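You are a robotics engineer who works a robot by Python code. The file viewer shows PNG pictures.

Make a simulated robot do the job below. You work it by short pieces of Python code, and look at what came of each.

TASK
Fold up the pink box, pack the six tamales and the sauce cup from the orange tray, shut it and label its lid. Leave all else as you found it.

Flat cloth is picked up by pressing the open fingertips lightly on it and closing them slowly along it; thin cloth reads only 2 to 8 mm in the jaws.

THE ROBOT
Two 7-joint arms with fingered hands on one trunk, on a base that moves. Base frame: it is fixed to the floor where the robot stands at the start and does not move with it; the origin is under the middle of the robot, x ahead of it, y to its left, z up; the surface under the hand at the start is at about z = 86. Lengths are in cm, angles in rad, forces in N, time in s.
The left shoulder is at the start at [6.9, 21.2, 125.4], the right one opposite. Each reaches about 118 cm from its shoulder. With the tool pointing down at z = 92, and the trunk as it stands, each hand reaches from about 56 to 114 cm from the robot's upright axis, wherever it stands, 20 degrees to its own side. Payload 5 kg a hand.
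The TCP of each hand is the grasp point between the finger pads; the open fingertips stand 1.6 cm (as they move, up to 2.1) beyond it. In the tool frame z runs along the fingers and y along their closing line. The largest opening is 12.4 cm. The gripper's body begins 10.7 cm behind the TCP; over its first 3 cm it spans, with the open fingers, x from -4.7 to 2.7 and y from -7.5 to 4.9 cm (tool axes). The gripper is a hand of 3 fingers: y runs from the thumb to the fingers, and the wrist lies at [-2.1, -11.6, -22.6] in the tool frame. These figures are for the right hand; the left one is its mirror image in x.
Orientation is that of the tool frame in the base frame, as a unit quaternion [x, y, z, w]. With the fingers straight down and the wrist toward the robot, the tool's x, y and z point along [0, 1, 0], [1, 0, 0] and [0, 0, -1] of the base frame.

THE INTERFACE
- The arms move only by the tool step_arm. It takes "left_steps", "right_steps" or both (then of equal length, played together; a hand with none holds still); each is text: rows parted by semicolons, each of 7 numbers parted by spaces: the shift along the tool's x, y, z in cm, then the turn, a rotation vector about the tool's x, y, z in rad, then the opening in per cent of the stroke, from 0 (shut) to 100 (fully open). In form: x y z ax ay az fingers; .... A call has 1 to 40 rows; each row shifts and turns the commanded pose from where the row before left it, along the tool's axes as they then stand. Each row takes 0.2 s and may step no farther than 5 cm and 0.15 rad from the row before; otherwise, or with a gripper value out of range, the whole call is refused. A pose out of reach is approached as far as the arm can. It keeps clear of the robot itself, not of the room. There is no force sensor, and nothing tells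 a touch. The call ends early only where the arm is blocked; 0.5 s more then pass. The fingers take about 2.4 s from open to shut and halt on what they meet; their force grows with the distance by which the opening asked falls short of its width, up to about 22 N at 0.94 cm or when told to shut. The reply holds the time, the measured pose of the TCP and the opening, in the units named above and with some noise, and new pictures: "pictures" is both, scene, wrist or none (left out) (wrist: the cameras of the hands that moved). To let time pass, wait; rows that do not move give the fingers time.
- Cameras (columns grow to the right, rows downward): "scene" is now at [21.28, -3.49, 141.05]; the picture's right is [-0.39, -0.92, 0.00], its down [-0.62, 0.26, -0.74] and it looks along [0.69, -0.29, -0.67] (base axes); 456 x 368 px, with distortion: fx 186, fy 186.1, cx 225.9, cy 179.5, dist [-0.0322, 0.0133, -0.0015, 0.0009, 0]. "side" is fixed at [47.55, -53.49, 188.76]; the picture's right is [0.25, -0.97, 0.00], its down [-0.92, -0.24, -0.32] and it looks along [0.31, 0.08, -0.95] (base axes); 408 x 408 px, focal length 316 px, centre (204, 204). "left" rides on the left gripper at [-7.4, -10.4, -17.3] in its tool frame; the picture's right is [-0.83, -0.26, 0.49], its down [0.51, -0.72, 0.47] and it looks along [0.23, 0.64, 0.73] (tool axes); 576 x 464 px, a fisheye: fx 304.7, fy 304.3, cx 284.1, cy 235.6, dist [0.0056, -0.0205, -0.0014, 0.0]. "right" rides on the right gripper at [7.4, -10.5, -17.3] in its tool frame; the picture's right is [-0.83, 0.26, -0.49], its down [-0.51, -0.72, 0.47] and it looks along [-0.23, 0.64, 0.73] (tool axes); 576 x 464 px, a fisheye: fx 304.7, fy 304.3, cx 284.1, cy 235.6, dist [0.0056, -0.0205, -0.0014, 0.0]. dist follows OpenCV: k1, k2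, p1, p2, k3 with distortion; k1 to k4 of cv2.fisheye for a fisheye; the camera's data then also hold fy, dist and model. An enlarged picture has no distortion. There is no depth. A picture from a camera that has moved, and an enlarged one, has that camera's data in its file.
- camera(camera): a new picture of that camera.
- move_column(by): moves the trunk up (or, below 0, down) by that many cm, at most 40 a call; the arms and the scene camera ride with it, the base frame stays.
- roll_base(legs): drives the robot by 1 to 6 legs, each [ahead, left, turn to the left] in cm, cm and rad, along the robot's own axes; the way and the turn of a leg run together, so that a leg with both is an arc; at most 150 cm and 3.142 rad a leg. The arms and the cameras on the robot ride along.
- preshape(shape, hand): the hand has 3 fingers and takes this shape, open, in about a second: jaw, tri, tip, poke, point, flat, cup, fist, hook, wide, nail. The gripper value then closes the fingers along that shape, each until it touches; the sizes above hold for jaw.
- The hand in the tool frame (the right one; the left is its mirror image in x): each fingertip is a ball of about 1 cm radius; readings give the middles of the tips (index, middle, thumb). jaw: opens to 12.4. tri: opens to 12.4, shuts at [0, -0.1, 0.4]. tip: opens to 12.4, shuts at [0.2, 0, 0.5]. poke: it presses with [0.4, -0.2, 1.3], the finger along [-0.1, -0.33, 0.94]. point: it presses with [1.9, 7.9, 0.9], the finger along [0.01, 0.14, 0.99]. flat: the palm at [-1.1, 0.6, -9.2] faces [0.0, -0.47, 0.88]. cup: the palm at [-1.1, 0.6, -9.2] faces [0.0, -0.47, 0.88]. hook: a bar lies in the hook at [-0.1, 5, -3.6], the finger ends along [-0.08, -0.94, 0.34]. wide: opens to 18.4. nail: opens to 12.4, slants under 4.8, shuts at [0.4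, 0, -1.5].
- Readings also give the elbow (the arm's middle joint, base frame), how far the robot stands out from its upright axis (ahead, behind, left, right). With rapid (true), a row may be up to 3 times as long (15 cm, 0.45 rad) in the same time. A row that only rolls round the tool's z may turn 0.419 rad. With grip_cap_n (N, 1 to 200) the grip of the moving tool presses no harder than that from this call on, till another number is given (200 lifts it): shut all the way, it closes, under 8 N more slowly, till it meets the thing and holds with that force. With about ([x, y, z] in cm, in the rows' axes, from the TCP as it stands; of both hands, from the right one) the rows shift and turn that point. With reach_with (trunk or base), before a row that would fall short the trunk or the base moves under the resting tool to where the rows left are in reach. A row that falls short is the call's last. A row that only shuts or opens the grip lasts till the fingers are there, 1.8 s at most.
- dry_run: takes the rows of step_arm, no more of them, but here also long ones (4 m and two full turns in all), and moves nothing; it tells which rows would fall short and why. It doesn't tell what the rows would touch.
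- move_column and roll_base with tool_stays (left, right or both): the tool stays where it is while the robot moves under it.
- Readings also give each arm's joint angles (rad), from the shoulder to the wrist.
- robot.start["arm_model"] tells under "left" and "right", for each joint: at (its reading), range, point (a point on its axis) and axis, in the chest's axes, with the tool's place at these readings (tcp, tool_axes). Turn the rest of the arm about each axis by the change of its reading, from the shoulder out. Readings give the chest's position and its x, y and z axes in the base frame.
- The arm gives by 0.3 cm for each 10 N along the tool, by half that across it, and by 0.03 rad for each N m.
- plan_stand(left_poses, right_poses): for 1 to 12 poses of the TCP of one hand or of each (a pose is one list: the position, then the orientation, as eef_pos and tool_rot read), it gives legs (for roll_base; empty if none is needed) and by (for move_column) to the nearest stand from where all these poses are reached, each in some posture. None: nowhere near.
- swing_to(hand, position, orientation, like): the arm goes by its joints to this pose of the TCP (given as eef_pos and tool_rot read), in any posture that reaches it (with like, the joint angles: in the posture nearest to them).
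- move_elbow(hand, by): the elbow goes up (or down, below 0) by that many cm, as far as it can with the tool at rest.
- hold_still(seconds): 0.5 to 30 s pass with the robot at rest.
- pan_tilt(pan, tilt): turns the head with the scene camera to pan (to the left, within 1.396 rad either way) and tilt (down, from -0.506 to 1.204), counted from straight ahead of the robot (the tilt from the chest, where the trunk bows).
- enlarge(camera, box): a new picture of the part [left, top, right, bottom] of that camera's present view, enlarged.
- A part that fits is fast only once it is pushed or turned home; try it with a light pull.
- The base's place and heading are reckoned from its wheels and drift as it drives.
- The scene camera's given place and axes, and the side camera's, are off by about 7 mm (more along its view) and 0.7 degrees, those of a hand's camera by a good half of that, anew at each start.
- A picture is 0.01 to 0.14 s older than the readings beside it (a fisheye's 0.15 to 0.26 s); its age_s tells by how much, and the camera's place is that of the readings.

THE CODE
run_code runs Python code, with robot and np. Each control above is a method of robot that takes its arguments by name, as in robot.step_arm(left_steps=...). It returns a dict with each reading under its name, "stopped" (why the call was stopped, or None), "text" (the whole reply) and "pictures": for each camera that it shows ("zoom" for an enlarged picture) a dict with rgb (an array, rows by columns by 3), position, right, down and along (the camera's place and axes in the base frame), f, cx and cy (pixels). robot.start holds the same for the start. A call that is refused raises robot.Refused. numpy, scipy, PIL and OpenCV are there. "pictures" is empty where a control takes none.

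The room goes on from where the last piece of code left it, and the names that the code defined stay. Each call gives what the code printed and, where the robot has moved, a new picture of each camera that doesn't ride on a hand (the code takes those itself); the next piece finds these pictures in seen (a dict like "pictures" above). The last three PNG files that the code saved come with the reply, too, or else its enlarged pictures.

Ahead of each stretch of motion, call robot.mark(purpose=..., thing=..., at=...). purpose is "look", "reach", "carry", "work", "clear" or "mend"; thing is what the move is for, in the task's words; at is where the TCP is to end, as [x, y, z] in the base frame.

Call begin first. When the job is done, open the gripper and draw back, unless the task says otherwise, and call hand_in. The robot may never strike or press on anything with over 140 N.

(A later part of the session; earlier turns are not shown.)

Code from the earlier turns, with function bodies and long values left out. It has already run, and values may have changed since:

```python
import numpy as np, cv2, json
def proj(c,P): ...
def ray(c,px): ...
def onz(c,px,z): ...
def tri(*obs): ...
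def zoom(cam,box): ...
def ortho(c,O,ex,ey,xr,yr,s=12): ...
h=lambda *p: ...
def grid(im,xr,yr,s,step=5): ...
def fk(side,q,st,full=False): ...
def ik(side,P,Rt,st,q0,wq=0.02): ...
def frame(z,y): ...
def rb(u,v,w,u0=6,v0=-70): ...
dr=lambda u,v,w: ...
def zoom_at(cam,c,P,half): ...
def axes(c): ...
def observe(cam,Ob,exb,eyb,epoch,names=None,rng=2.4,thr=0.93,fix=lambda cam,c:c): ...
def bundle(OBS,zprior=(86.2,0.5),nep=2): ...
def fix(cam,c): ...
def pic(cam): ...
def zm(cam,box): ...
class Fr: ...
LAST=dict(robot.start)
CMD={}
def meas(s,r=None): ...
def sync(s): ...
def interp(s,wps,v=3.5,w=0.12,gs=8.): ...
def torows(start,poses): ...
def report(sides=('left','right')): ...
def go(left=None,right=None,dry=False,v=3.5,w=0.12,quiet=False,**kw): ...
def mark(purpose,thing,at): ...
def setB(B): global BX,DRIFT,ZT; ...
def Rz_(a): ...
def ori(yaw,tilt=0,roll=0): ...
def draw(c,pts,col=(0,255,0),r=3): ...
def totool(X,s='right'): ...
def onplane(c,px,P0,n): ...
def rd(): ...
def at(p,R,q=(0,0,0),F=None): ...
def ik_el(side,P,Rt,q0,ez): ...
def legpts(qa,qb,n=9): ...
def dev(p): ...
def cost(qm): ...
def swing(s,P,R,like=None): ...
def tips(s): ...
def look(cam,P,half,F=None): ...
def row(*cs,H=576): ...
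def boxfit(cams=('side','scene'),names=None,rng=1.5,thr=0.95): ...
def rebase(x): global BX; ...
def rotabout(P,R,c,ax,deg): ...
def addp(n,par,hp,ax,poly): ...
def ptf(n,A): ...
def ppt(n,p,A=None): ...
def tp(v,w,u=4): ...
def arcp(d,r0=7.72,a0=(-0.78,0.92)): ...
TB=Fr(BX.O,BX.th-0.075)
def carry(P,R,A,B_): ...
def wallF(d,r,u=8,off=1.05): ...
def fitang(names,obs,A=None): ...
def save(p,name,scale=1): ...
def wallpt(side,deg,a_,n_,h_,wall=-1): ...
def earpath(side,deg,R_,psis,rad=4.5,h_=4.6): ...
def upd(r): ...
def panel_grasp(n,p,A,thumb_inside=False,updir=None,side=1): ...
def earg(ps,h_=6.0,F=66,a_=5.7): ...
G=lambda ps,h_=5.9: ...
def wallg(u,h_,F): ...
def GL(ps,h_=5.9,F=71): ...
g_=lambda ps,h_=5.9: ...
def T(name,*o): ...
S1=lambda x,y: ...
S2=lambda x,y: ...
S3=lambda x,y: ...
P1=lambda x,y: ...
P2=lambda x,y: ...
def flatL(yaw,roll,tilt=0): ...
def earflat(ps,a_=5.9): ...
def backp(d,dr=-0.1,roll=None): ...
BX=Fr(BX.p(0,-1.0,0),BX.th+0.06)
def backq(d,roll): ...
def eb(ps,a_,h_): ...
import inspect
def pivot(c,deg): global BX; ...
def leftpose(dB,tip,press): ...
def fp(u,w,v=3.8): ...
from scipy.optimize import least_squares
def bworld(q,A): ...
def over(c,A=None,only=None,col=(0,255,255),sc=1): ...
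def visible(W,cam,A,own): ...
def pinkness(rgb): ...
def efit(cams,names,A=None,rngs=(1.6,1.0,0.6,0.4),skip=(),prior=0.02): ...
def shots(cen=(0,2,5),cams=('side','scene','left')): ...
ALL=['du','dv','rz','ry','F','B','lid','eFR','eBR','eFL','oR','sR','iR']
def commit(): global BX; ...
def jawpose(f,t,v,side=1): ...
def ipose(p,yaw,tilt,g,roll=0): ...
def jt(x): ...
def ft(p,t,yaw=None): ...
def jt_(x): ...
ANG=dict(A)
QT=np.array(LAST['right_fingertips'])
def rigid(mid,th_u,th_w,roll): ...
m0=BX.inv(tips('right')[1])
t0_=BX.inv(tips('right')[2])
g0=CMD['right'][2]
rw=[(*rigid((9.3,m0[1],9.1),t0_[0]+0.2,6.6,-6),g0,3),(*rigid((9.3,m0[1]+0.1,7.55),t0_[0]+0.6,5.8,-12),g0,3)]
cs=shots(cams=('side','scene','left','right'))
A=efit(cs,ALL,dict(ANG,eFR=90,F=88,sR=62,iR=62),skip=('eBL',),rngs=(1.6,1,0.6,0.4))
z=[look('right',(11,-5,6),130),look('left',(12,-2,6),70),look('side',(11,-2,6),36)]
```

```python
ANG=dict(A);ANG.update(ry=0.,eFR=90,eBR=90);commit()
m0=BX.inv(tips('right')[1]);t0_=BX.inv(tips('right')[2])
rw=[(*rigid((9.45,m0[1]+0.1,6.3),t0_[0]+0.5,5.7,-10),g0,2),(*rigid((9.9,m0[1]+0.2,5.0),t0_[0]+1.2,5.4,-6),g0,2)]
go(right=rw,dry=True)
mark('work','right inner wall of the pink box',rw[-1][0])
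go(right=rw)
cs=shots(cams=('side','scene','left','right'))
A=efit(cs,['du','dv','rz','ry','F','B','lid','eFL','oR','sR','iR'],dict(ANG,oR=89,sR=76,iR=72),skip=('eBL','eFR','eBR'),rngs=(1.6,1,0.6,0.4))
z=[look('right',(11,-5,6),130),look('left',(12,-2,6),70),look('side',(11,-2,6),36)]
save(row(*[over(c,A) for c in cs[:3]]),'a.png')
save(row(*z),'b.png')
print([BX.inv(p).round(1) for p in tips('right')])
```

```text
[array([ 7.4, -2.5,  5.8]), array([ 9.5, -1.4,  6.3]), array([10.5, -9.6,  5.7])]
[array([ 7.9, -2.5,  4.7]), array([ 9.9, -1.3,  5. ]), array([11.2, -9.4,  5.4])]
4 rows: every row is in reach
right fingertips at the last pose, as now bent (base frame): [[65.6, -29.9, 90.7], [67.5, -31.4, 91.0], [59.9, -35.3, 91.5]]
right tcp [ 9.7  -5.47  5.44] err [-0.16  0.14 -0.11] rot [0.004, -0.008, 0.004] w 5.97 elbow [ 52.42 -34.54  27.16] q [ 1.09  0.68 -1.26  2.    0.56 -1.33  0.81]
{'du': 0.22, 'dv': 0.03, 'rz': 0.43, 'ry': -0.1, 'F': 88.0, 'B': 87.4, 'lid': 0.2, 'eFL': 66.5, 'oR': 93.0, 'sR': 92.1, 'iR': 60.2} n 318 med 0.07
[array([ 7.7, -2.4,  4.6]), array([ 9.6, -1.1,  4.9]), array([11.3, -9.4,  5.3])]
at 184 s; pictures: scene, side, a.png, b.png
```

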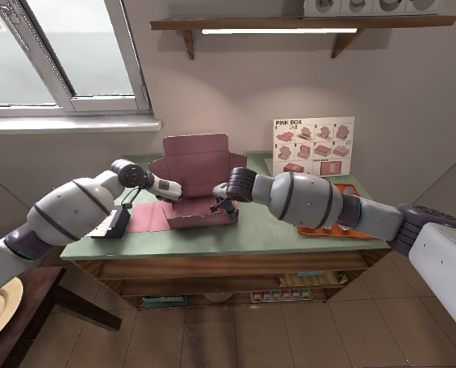

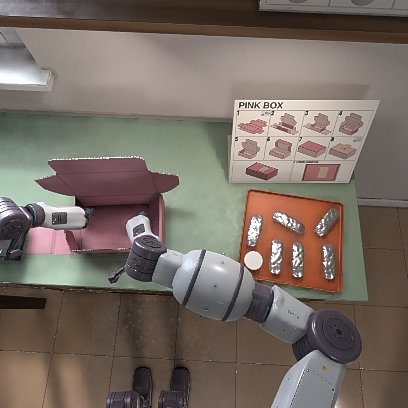

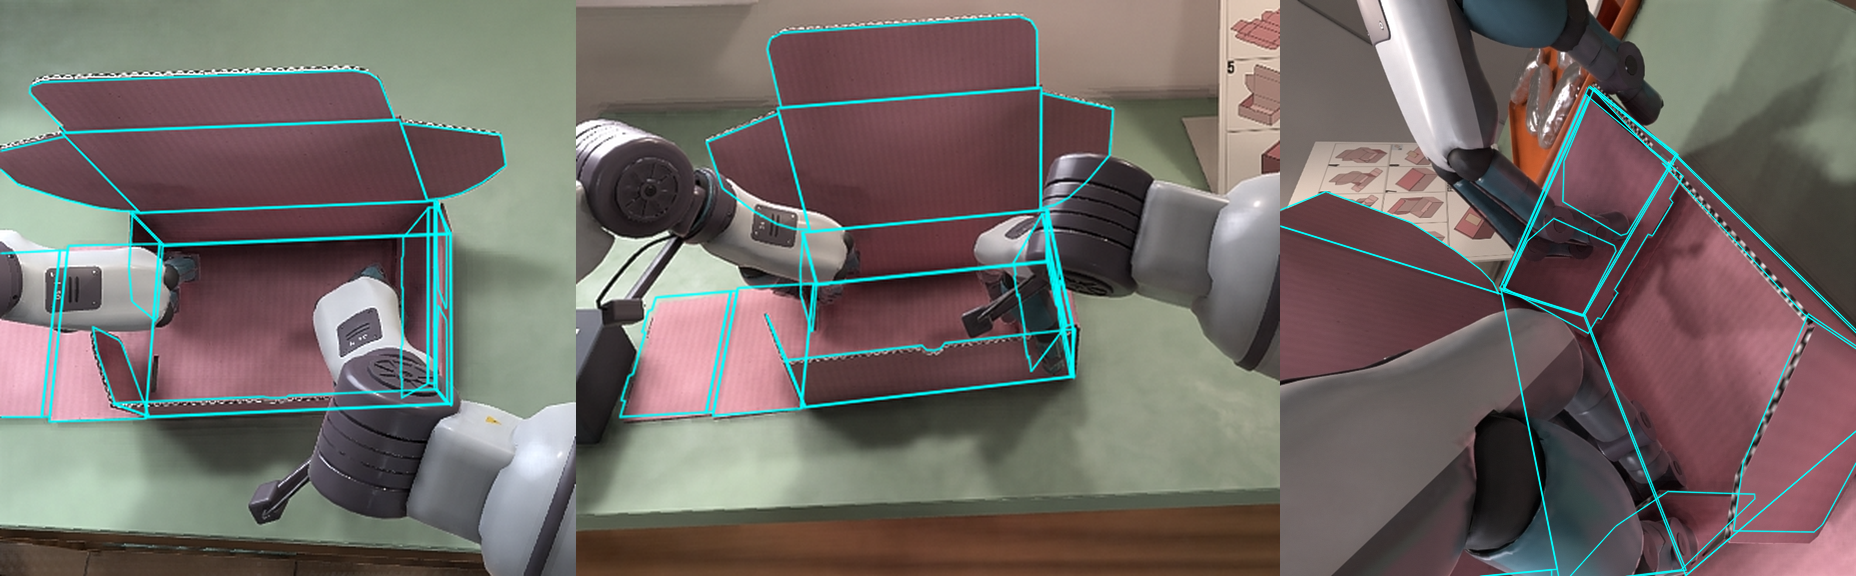

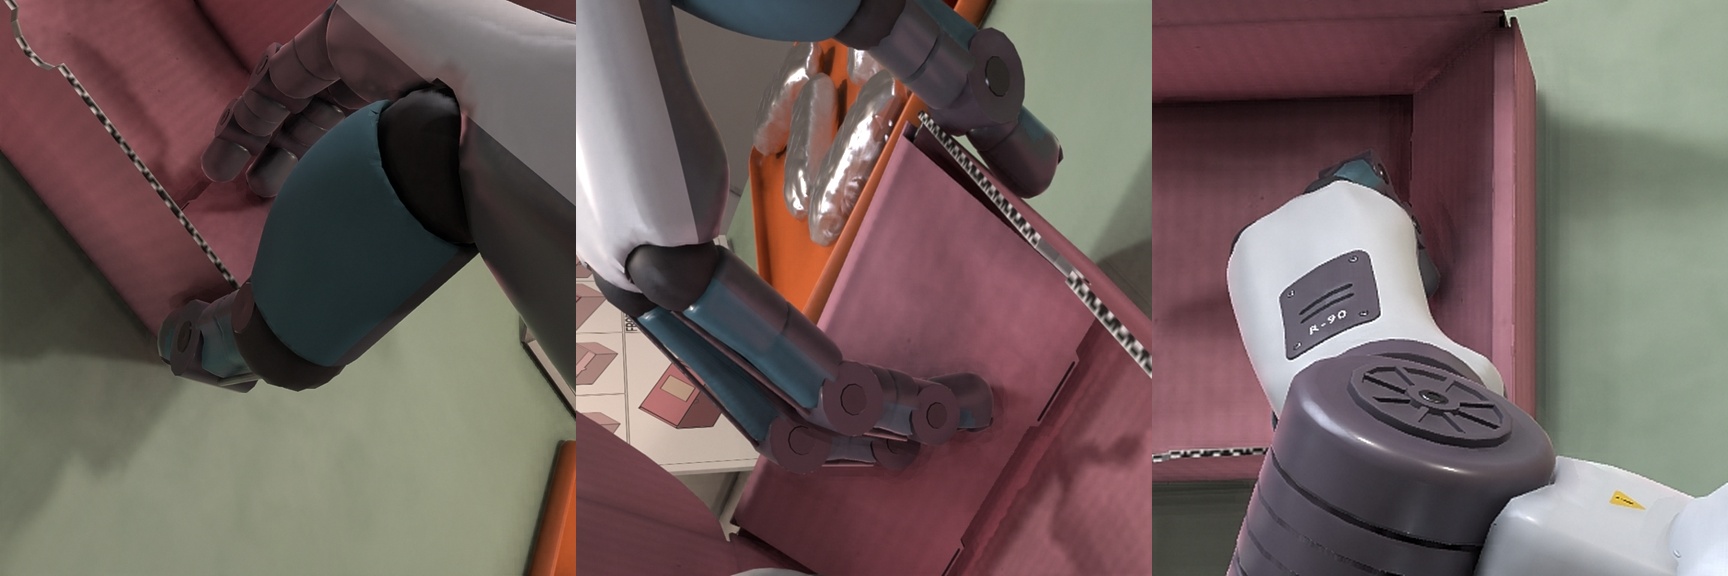

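```python
ANG=dict(A);ANG.update(ry=0.,eFR=90,eBR=90);commit()
m0=BX.inv(tips('right')[1]);t0_=BX.inv(tips('right')[2]);print(m0,t0_)
Lc=rotabout(CMD['left'][0],CMD['left'][1],BX.p(0,8.2,0.13),BX.R[:,0],2.5)
rw=[(*rigid((10.7,m0[1]+0.1,4.2),t0_[0]+0.7,5.0,-8),g0,2),(*rigid((11.9,m0[1]+0.15,3.6),t0_[0]+1.4,4.8,-10),g0,3)]
mark('work','right inner wall of the pink box',rw[-1][0])
r=go(left=[(Lc[0],Lc[1],0,2)],right=rw)
print(r['text'][-400:])
cs=shots(cams=('side','scene','left','right'))
A=efit(cs,['du','dv','rz','ry','F','B','lid','eFL','oR','sR','iR'],dict(ANG,oR=89,sR=90,iR=86,B=90),skip=('eBL','eFR','eBR'),rngs=(1.6,1,0.6,0.4))
z=[look('right',(11,-5,6),130),look('left',(12,-1,3),60),look('side',(11,2,6),36)]
save(row(*[over(c,A) for c in cs[:3]]),'a.png')
save(row(*z),'b.png')
print([BX.inv(p).round(1) for p in tips('right')])
```

```text
[ 9.42 -1.17  4.92] [10.98 -9.47  5.3 ]
[array([ 8.7, -2.3,  3.8]), array([10.7, -1.1,  4.2]), array([11.7, -9.3,  5. ])]
[array([ 9.8, -2.1,  3.2]), array([11.9, -1. ,  3.6]), array([12.4, -9.2,  4.8])]
left tcp [-12.79   3.19   4.57] err [ 0.15 -0.1   0.11] rot [0.001, -0.005, 0.002] w 0.0 elbow [-50.75 -38.44  24.72] q [ 0.87  0.81 -0.87  1.77  1.19 -1.   -1.04]
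right tcp [11.09 -5.33  4.32] err [-0.3  -0.06 -0.18] rot [0.005, -0.001, 0.016] w 7.38 elbow [ 50.21 -33.34  27.42] q [ 1.12  0.64 -1.27  1.93  0.61 -1.46  0.82]
ow a turn about the tool's z of: [3.316, -2.618]
right joints allow a turn about the tool's z of: [2.094, -3.84]
trunk travel left (down, up): [-54.7, 1.6]
robot x, y, heading: [3.24, -43.62, 0.262]
stands out: [71.9, 26.0, 63.6, 55.6]
chest position: [2.84, -43.83, 136.86]
chest axes: [[0.9484, 0.2574, -0.1851], [-0.2619, 0.9651, -0.0002], [0.1786, 0.0487, 0.9827]]
head pan, tilt: [-0.099, 0.752]
{'du': 1.27, 'dv': 0.34, 'rz': 2.39, 'ry': 0.34, 'F': 88.5, 'B': 89.3, 'lid': 0.1, 'eFL': 65.8, 'oR': 91.9, 'sR': 90.0, 'iR': 88.7} n 309 med 0.08
[array([ 9.2, -1.3,  2.8]), array([11.3, -0.5,  3.3]), array([12.5, -9.8,  4.8])]
at 186 s; pictures: scene, side, a.png, b.png
```

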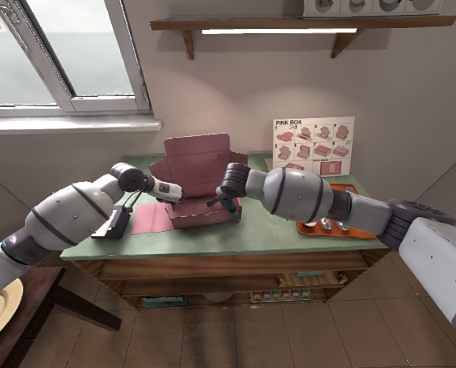

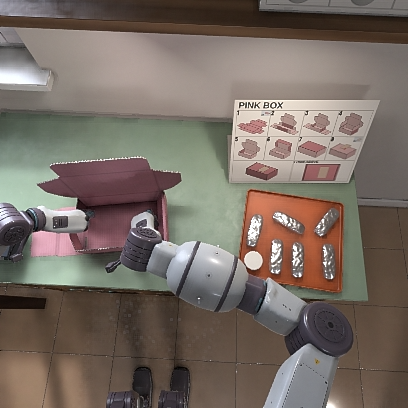

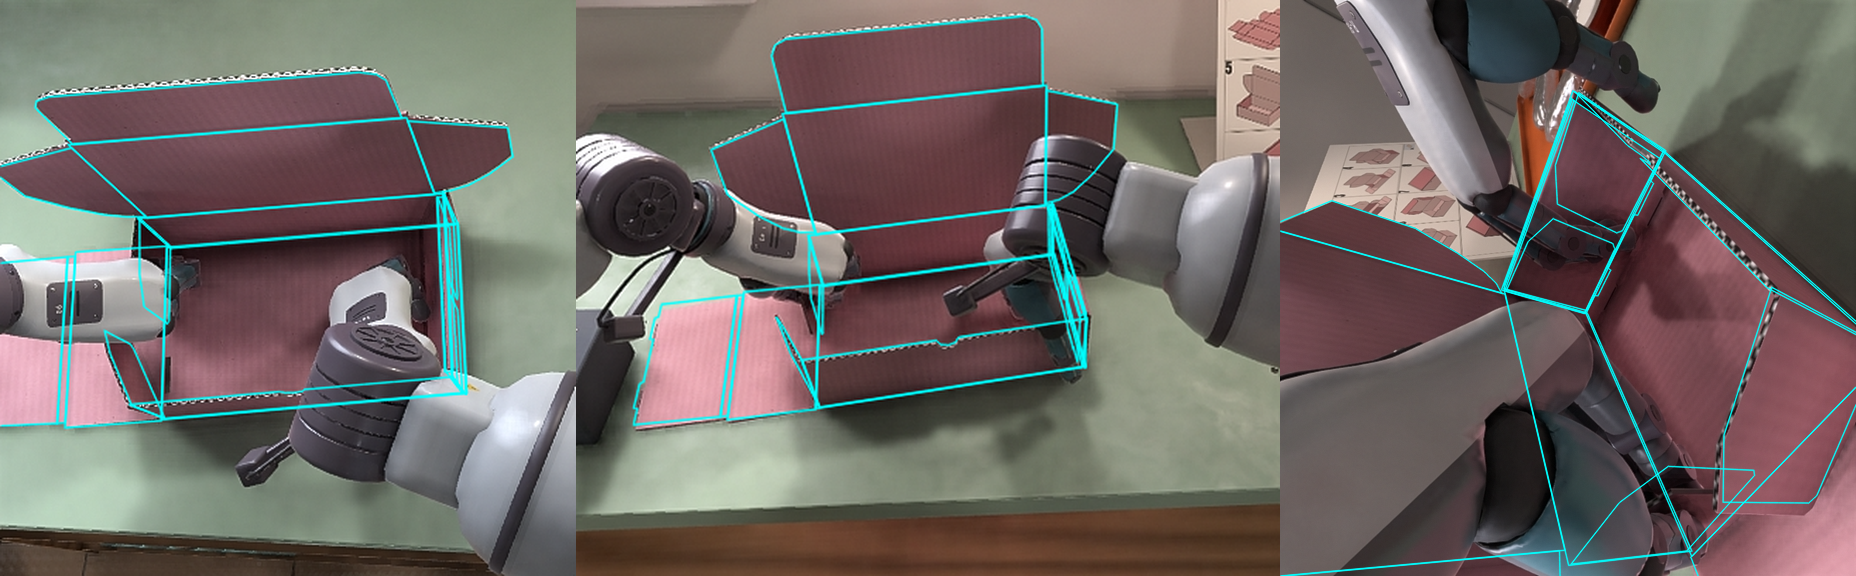

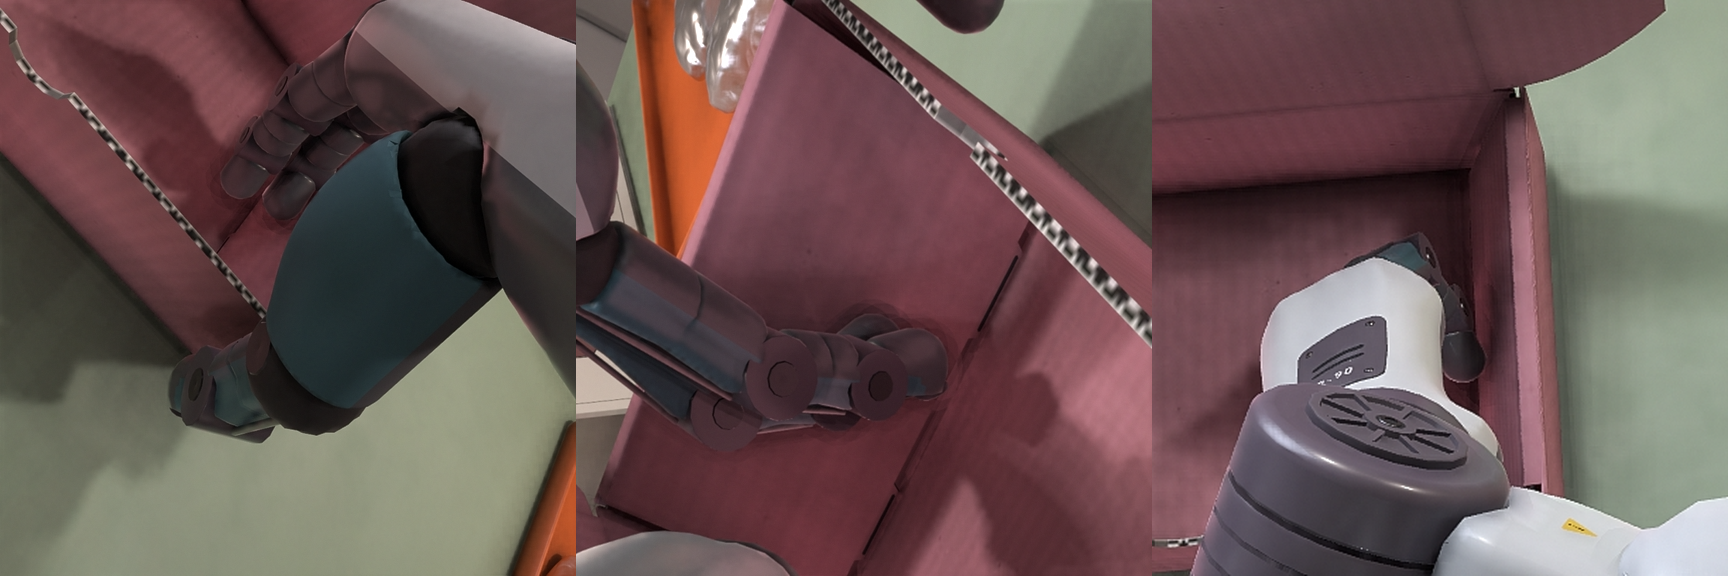

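```python
ANG=dict(A);ANG.update(ry=0.,eFR=90,eBR=90);commit()
print([BX.inv(p).round(1) for p in tips('right')],[BX.inv(p).round(1) for p in tips('left')],TB.inv(BX.O),BX.th)
z=[look('left',(13,-4.3,0.5),30),look('left',(13,4.3,0.5),30),look('side',(13,4,0.5),22),look('right',(13,0,0.5),60)]
save(row(*z,H=480),'a.png')
z=[look('left',(-14,0,4),140),look('side',(-20,0,4),50),look('scene',(-20,0,4),45)]
save(row(*z),'b.png')
```

```text
[array([ 7.9, -2. ,  2.8]), array([10. , -1.3,  3.3]), array([ 10.7, -10.6,   4.8])] [array([-13.4,   2.9,   3.8]), array([-13.2,   4.9,   4.8]), array([-15.1,   3.7,   4.5])] [ 0.54 -2.03  0.  ] 0.34706895491204587
at 186 s; pictures: a.png, b.png
```

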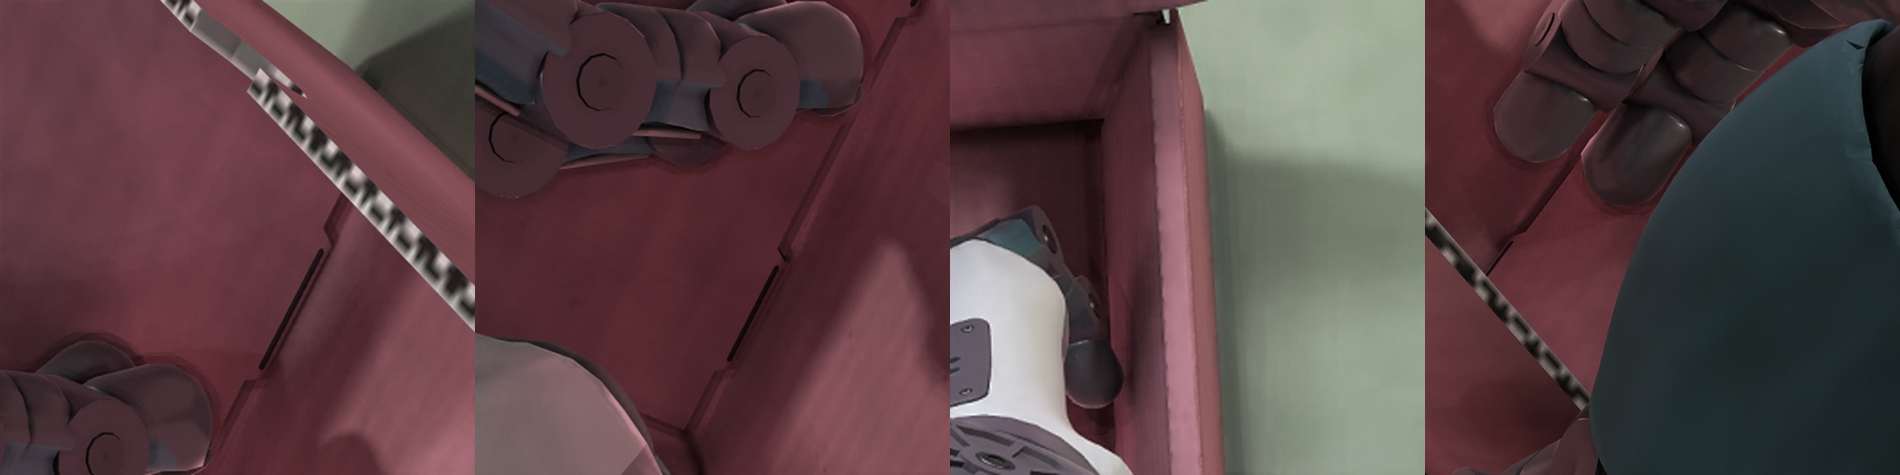

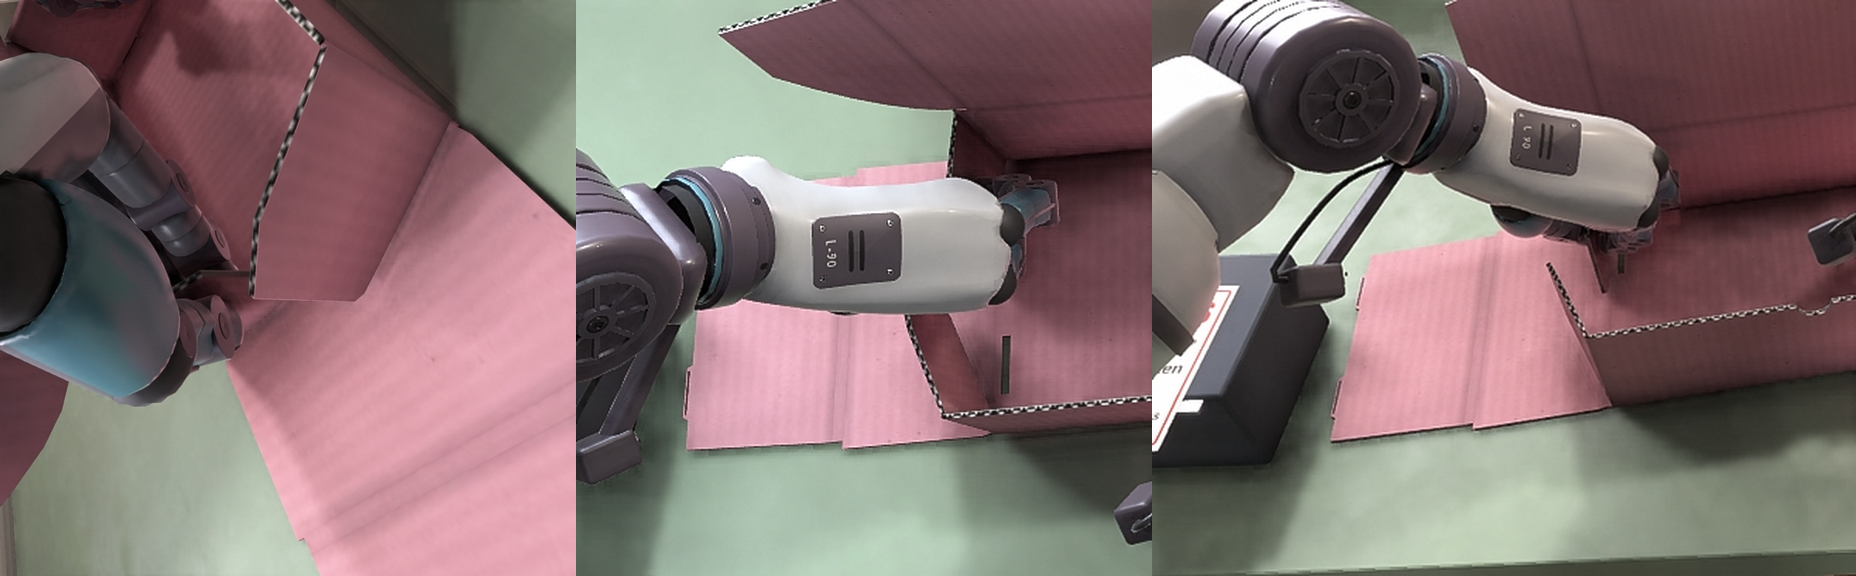

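```python
print(r['text']);print([k for k in r.keys()])
z=[look('left',(13.1,-4.3,0.4),14),look('left',(13.1,4.3,0.4),14)]
def bright(c,g=2.0): return np.clip(255*(c['rgb']/255.*g)**0.9,0,255).astype(np.uint8)
save(row(*[bright(c) for c in z],*[over(dict(c,rgb=bright(c)),only=['iR','base']) for c in z],H=480),'a.png')
```

```text
time: 185.4
left_eef_pos: [64.98, -8.73, 90.69]
left_tool_rot: [0.964, 0.129, 0.216, -0.08]
left_gripper_width: 0.0
left_shape: jaw
left_fingertips: [[-0.78, 0.63, 0.38], [1.49, 0.64, 0.36], [0.06, -1.18, 0.27]]
left_joint angles: [0.873, 0.808, -0.867, 1.775, 1.189, -0.998, -1.038]
left_elbow: [13.87, 14.97, 110.84]
right_eef_pos: [64.04, -34.06, 90.44]
right_tool_rot: [0.465, 0.876, -0.12, 0.035]
right_gripper_width: 7.38
right_shape: jaw
right_fingertips: [[0.81, 4.59, 0.54], [-1.46, 4.69, 0.46], [-0.03, -4.72, 0.36]]
right_joint angles: [1.121, 0.642, -1.271, 1.934, 0.613, -1.457, 0.817]
right_elbow: [49.08, -79.79, 113.54]
left joints allow a turn about the tool's z of: [3.316, -2.618]
right joints allow a turn about the tool's z of: [2.094, -3.84]
trunk travel left (down, up): [-54.7, 1.6]
robot x, y, heading: [3.24, -43.62, 0.262]
stands out: [71.9, 26.0, 63.6, 55.6]
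chest position: [2.84, -43.83, 136.86]
chest axes: [[0.9484, 0.2574, -0.1851], [-0.2619, 0.9651, -0.0002], [0.1786, 0.0487, 0.9827]]
head pan, tilt: [-0.099, 0.752]
['stopped', 'text', 'time', 'left_eef_pos', 'left_tool_rot', 'left_gripper_width', 'left_shape', 'left_fingertips', 'left_joint angles', 'left_elbow', 'right_eef_pos', 'right_tool_rot', 'right_gripper_width', 'right_shape', 'right_fingertips', 'right_joint angles', 'right_elbow', "left joints allow a turn about the tool's z of", "right joints allow a turn about the tool's z of", 'trunk travel left (down, up)', 'robot x, y, heading', 'stands out', 'chest position', 'chest axes', 'head pan, tilt', 'pictures']
at 186 s; pictures: a.png
```

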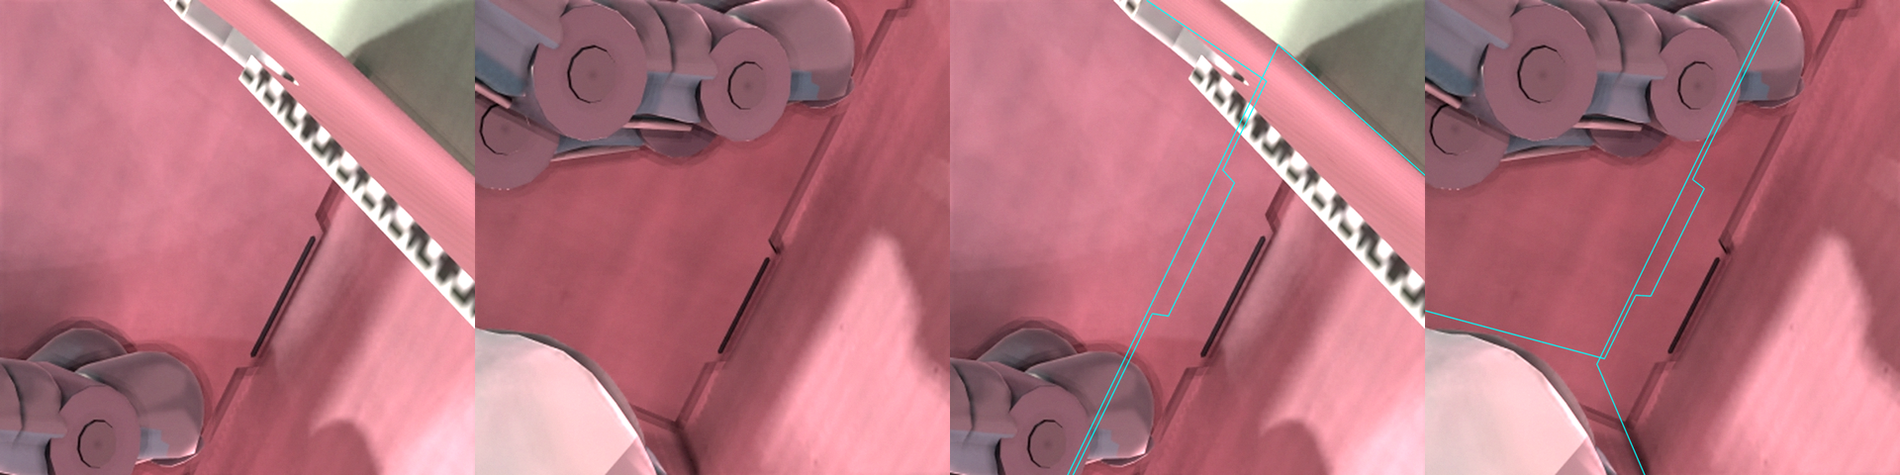

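```python
s=z[0]['rgb'].shape[0]/480;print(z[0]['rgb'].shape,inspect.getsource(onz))
k=1900/1920
def px(x,y,i): return ((x/k-480*i)*s,y/k*s)
for c,p in ((z[0],px(313,238,0)),(z[0],px(253,354,0)),(z[1],px(767,259,1)),(z[1],px(722,351,1))):
    print([BX.inv(onz(c,p,BX.O[2]+w)).round(2) for w in (0.35,0.7)])
print(BX.inv(z[0]['position']))
z2=[look('side',(11,4,1),18),look('right',(11,0,1),45),look('scene',(11,4,3),14)]
A=dict(ANG,sR=85,iR=78)
save(np.vstack([row(*[bright(c) for c in z2],H=480),row(*[over(dict(c,rgb=bright(c)),A,only=['iR','base','sR','oR']) for c in z2],H=480)]),'a.png')
```

```text
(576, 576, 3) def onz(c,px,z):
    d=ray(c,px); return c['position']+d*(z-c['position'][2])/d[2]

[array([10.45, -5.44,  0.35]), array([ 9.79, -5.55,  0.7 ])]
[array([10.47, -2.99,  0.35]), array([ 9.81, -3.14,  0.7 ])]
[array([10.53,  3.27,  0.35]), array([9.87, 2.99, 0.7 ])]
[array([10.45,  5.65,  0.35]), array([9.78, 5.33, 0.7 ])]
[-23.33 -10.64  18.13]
at 186 s; pictures: a.png
```

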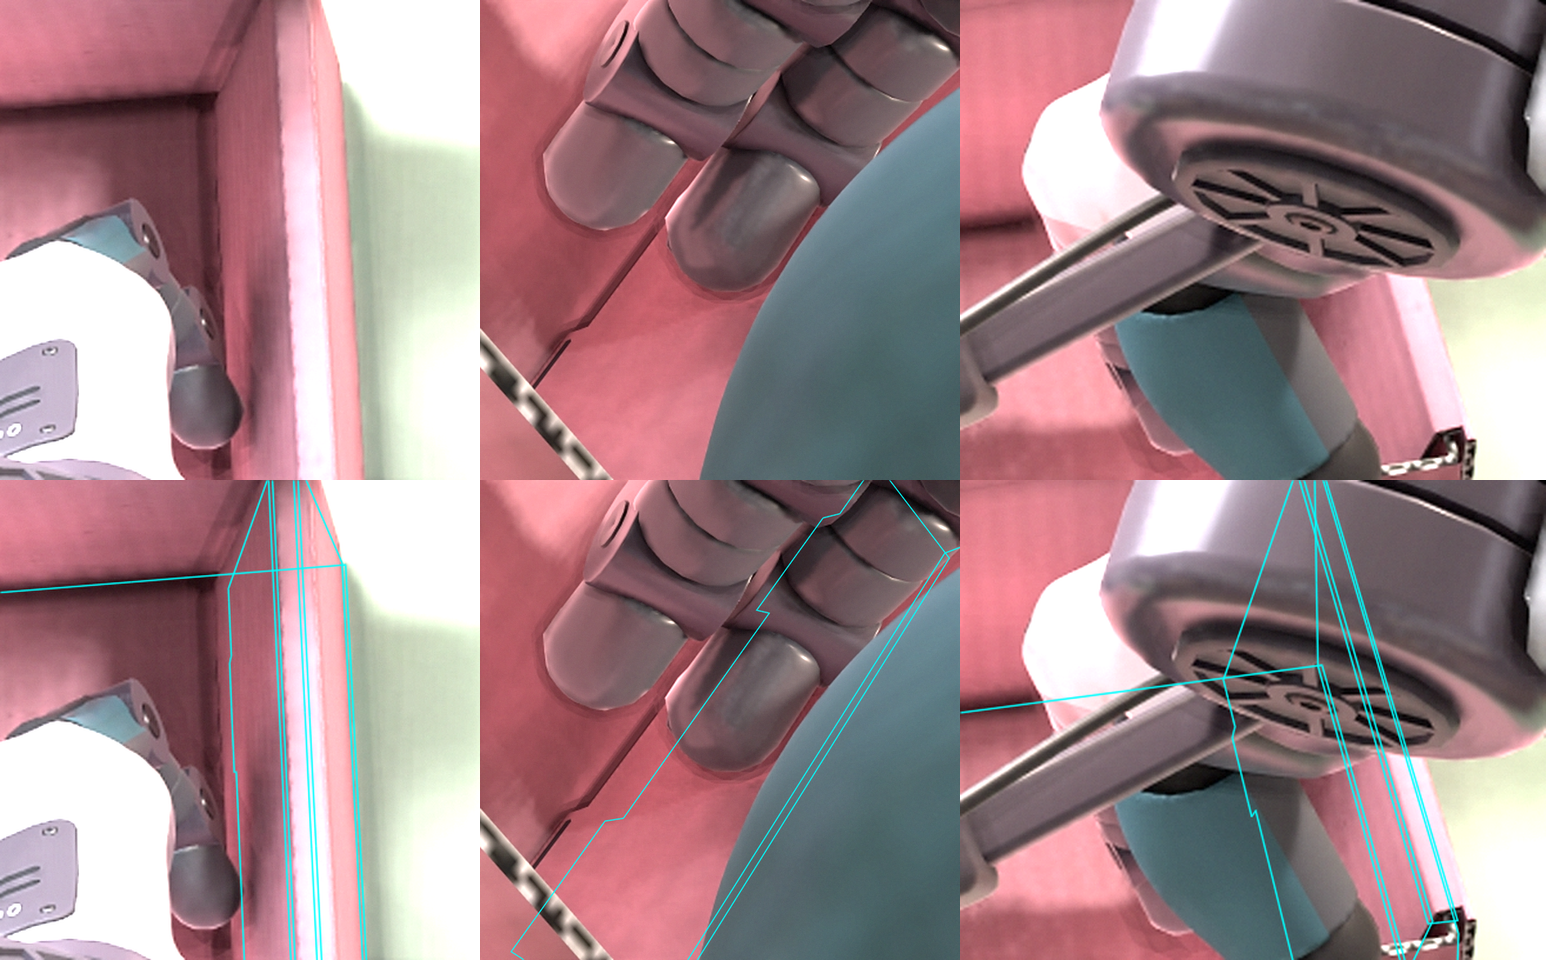

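```python
ANG.update(sR=88,iR=74)
def mpose(p,yaw,tilt,g,roll=0):
    R=ori(yaw,tilt,roll);return at(p,R,(-1.55,1+0.0615*g,0.45)),R,g
m0=BX.inv(tips('right')[1]);print(m0)
mp=(m0[0],m0[1],3.4)
rw=[(*mpose(mp,26,-6,76,-8),2),(*mpose(mp,55,-3,70,-4),4),(*mpose((mp[0],mp[1]+0.3,3.4),90,0,34),6),(*mpose((mp[0]+0.5,mp[1]+0.3,3.4),90,0,20),2),(at((13.45,mp[1]-1.25,3.9),ori(90)),ori(90),0,3),(None,None,0,1)]
for x in rw[:-1]: print(jt(x))
go(right=rw,dry=True)
mark('work','right inner wall of the pink box',rw[-2][0])
go(right=rw)
cs=shots(cams=('side','scene','left','right'))
A=efit(cs,['du','dv','rz','ry','F','B','lid','eFL','oR'],dict(ANG,oR=90,sR=90,iR=90),skip=('eBL','eFR','eBR','iR'),rngs=(1.6,1,0.6,0.4))
save(row(*[over(c,A) for c in cs[:3]]),'a.png')
z=[look('left',(12,0,2),45),look('side',(12,0,4),30),look('scene',(12,0,4),25)]
save(row(*[bright(c,1.5) for c in z]),'b.png')
print([BX.inv(p).round(1) for p in tips('right')])
```

```text
[10.   -1.27  3.29]
[array([ 7.9, -2.3,  3.1]), array([10. , -1.2,  3.4]), array([ 13.6, -12.2,   4.5])]
[array([ 8.6, -3.2,  3.3]), array([10. , -1.2,  3.4]), array([17.8, -8.7,  4. ])]
[array([10. , -3.4,  3.5]), array([10. , -0.9,  3.4]), array([16.3, -2.5,  3.5])]
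[array([10.5, -3.4,  3.5]), array([10.5, -0.9,  3.4]), array([15.1, -2.5,  3.5])]
[array([12.5, -3.4,  3.5]), array([12.5, -0.9,  3.5]), array([14.6, -2.5,  3.6])]
18 rows: every row is in reach
right fingertips at the last pose, as now bent (base frame): [[66.2, -31.7, 89.4], [68.3, -30.8, 89.4], [70.6, -41.5, 89.5]]
right tcp [13.49 -2.44  3.7 ] err [ 0.04  0.08 -0.2 ] rot [0.001, -0.004, 0.001] w 4.46 elbow [ 50.78 -35.63  31.79] q [ 1.23  0.72 -1.3   1.55  1.73 -1.09 -1.03]
{'du': 0.11, 'dv': 0.82, 'rz': 2.7, 'ry': -0.07, 'F': 88.4, 'B': 90.1, 'lid': 0.8, 'eFL': 66.3, 'oR': 88.8} n 343 med 0.07
[array([10.4, -3.3,  3.2]), array([10.1, -0.9,  3.2]), array([16.3, -2.6,  3.4])]
at 191 s; pictures: scene, side, a.png, b.png
```

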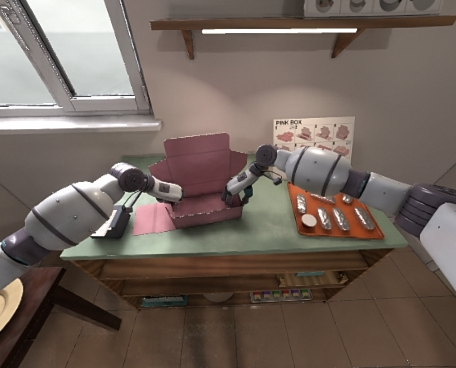

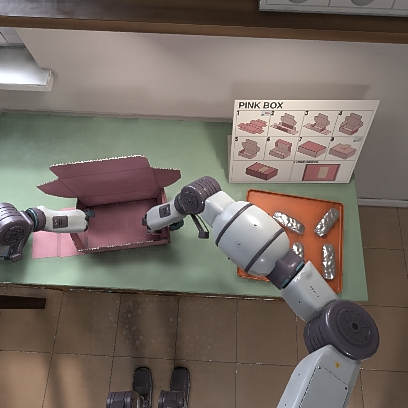

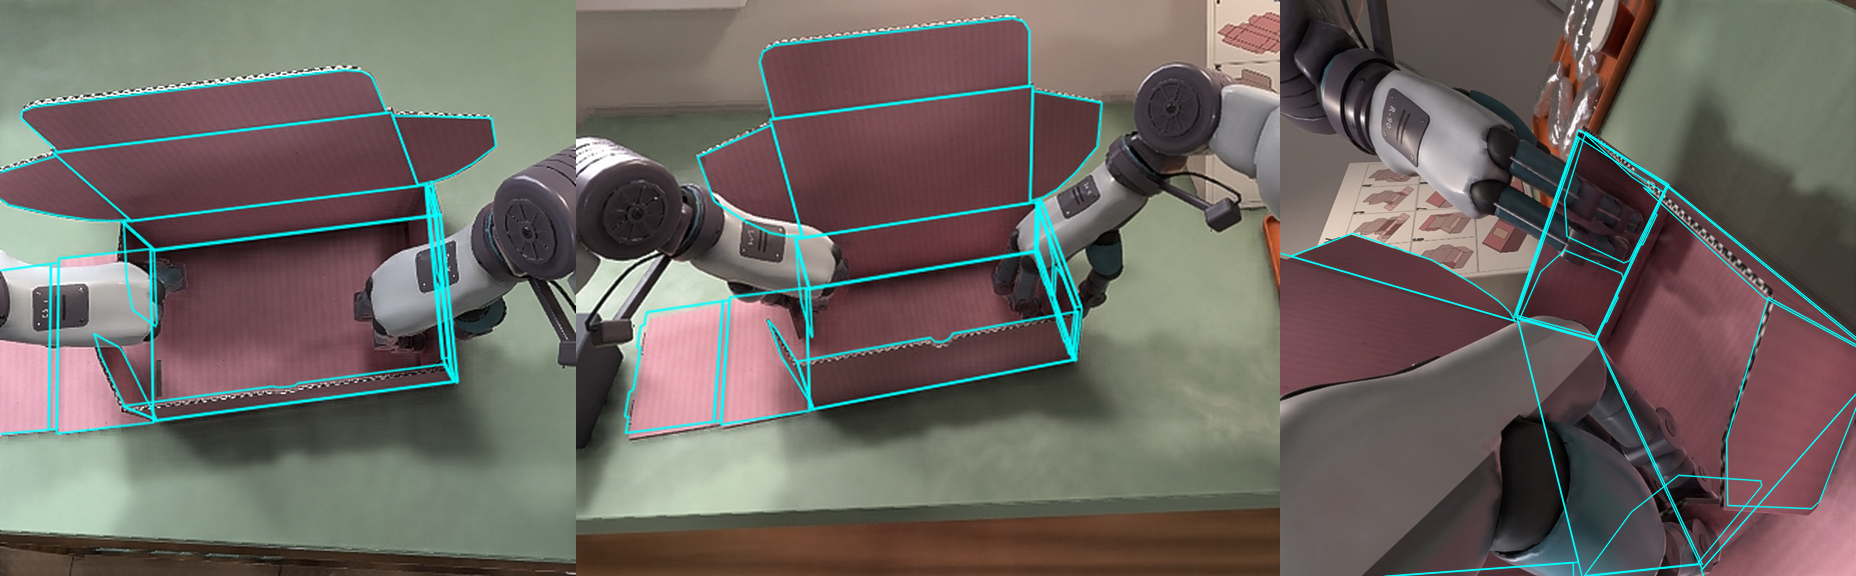

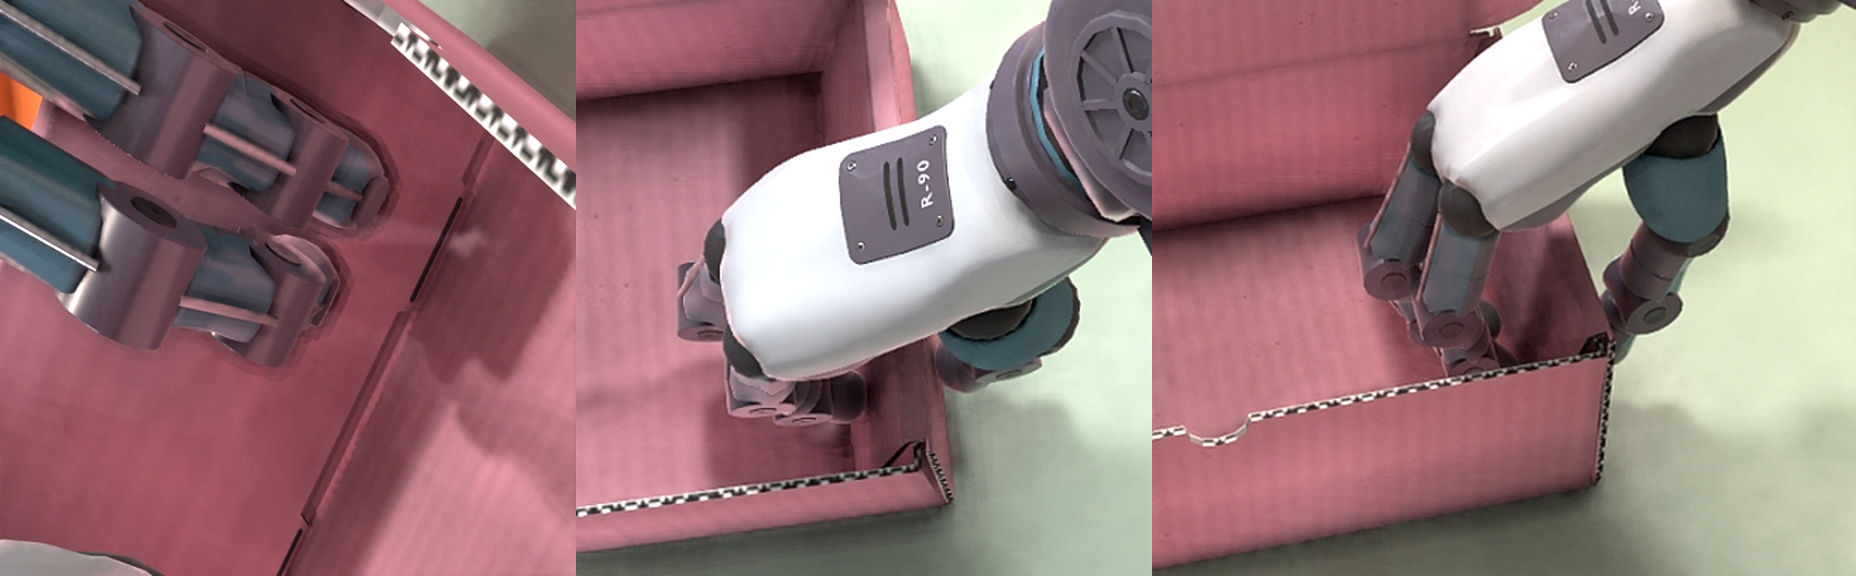

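```python
ANG=dict(A);ANG.update(ry=0.,sR=88,iR=76);commit()
print([BX.inv(p).round(2) for p in tips('right')],LAST['right_fingertips'],[BX.inv(p).round(2) for p in tips('left')])
c=pic('right');z=[look('right',(15,-2,4),70),look('side',(15,-2,4),14),look('scene',(15,-2,4),12)]
def dots(c,im=None,s='right'):
    im=(c['rgb'] if im is None else im).copy()
    for p in tips(s):
        uv=proj(c,p)[0];cv2.circle(im,(int(uv[0]),int(uv[1])),int(c['f']/np.linalg.norm(p-c['position'])),(255,255,0),1,cv2.LINE_AA)
    return im
save(row(*[dots(c,over(dict(c,rgb=bright(c,1.4)),only=['oR','iR'])) for c in z]),'a.png')
save(c['rgb'],'b.png')
```

```text
[array([10.1 , -4.57,  3.25]), array([ 9.9 , -2.23,  3.21]), array([15.99, -4.14,  3.4 ])] [[0.83, 3.08, 0.44], [-1.5, 3.39, 0.48], [0.13, -2.79, 0.31]] [array([-13.46,   2.42,   3.62]), array([-13.1 ,   4.77,   4.86]), array([-15.12,   3.43,   4.29])]
at 191 s; pictures: a.png, b.png
```

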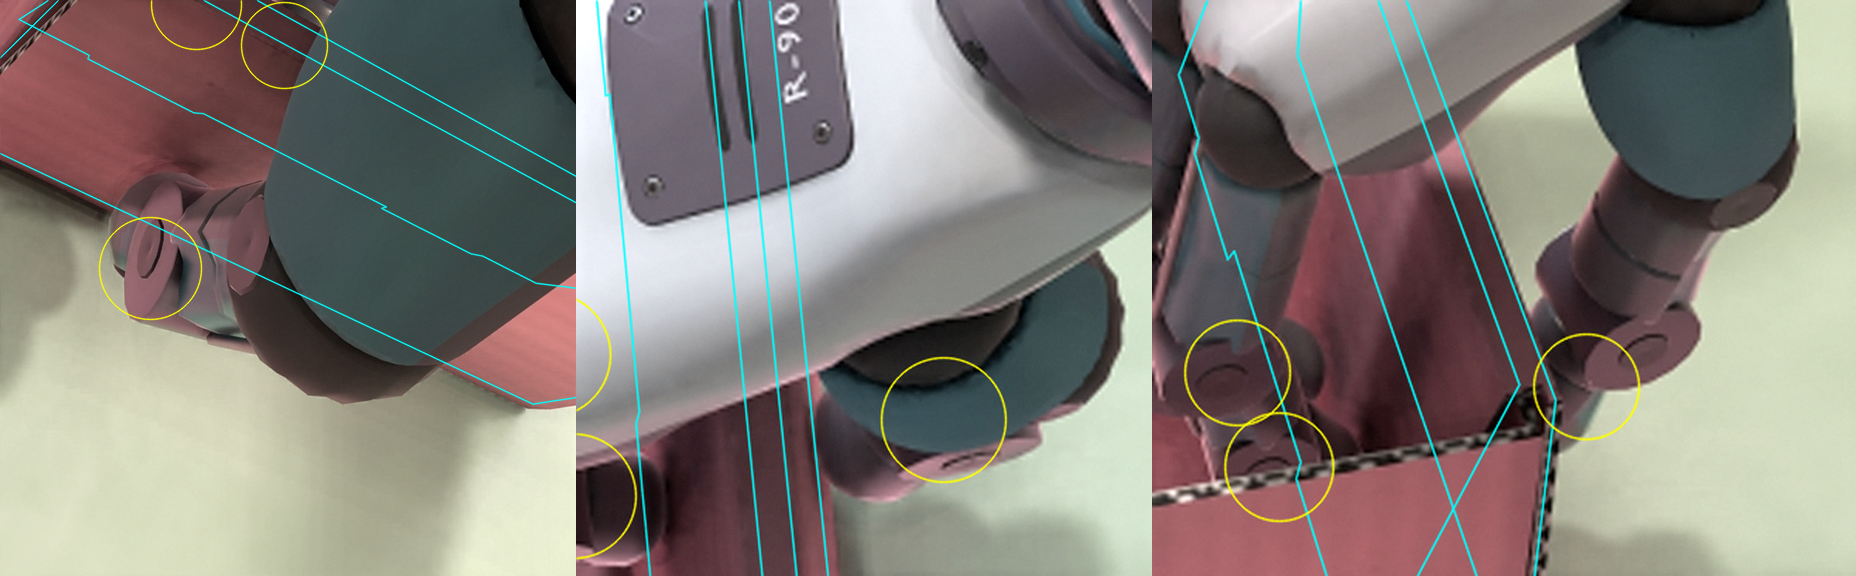

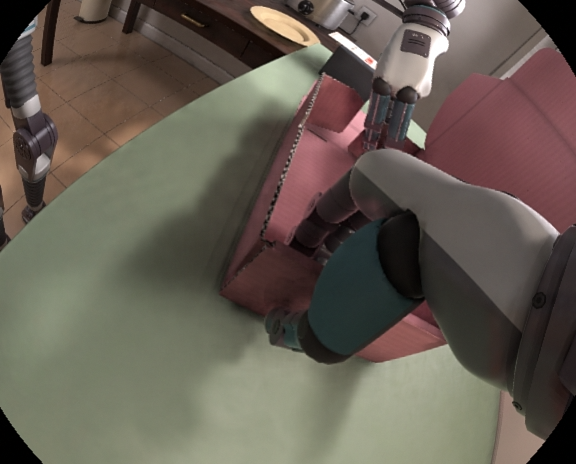

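```python
r=robot.camera(camera='left');print([k for k in r.keys()][:8]);print(r['text'][:700])
def fresh():
    r=robot.camera(camera='side')
    if 'right_fingertips' in r: upd(r)
    return r
fresh();print([BX.inv(p).round(2) for p in tips('right')],LAST['right_gripper_width'])
z=[look('left',(12,-4.3,0.4),14),look('left',(12,4.3,0.4),14),look('side',(12,6,2),14)]
print([(c['rgb'].shape) for c in z])
save(row(*[bright(c) for c in z]),'a.png')
```

```text
['stopped', 'text', 'taken', 'pictures']
taken
[array([10.1 , -4.57,  3.25]), array([ 9.9 , -2.23,  3.21]), array([15.99, -4.14,  3.4 ])] 4.46
[(576, 576, 3), (576, 576, 3), (408, 408, 3)]
at 191 s; pictures: a.png
```

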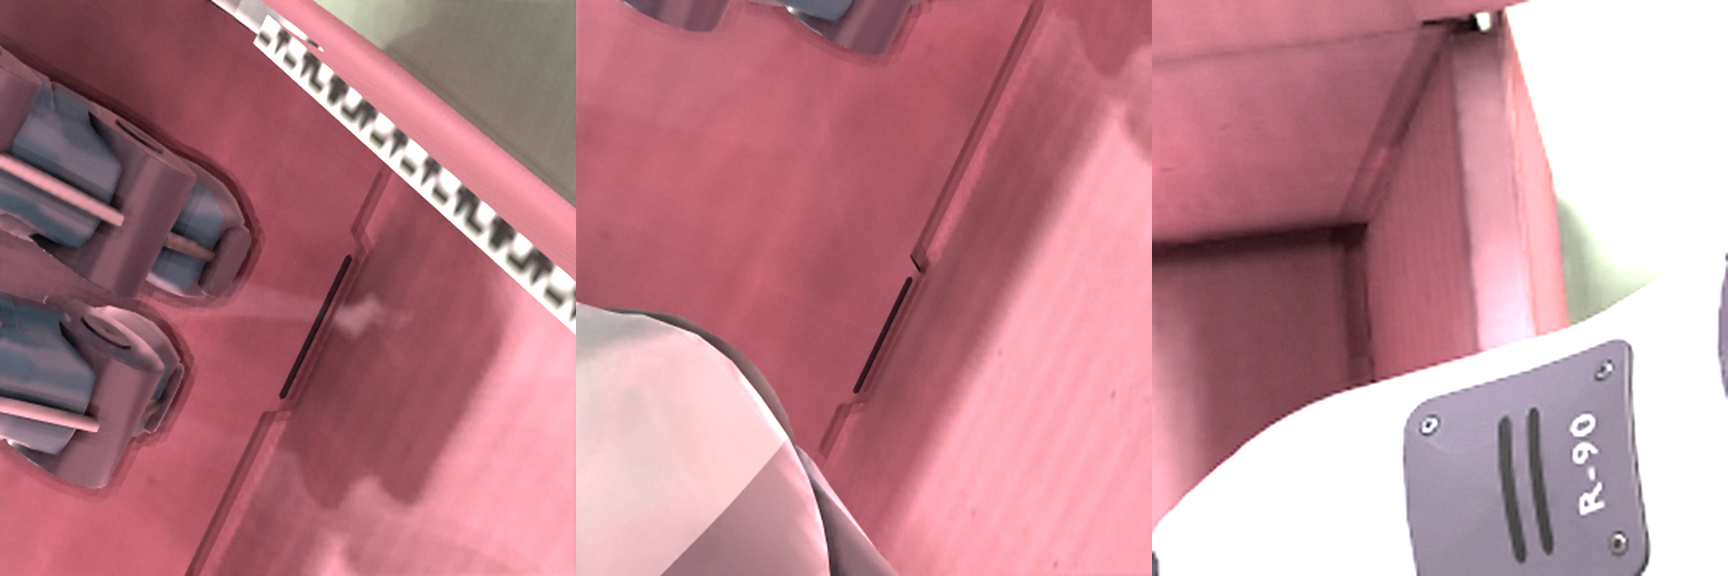

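```python
for c,p in ((z[0],(349,258)),(z[0],(283,397)),(z[1],(908-576,280)),(z[1],(856-576,391))):
    print(BX.inv(onz(c,p,BX.O[2]+0.35)).round(2))
r=upd(robot.hold_still(seconds=0.5));report();print([BX.inv(p).round(2) for p in tips('right')],LAST['right_fingertips'])
z=[look('left',(12,-4.3,0.4),14),look('left',(12,4.3,0.4),14),look('side',(12,6,2),14)]
save(row(*[bright(c) for c in z]),'a.png')
```

```text
[10.7  -5.41  0.35]
[10.66 -2.95  0.35]
[10.74  3.34  0.35]
[10.68  5.74  0.35]
left tcp [-13.9    3.27   4.54] err [ 0.13 -0.1   0.08] rot [-0.002, -0.005, 0.004] w 0.0 elbow [-55.51 -35.02  24.78] q [ 0.87  0.81 -0.87  1.77  1.19 -1.   -1.04]
right tcp [13.12 -3.91  3.68] err [-0.05  0.05 -0.22] rot [0.002, -0.002, 0.001] w 2.87 elbow [ 48.9  -38.8   31.79] q [ 1.23  0.72 -1.3   1.55  1.73 -1.09 -1.03]
[array([10.83, -4.57,  3.19]), array([10.68, -2.35,  3.26]), array([14.8 , -4.03,  3.47])] [[0.76, 2.26, 0.49], [-1.45, 2.51, 0.42], [0.04, -1.68, 0.22]]
at 191 s; pictures: scene, side, a.png
```

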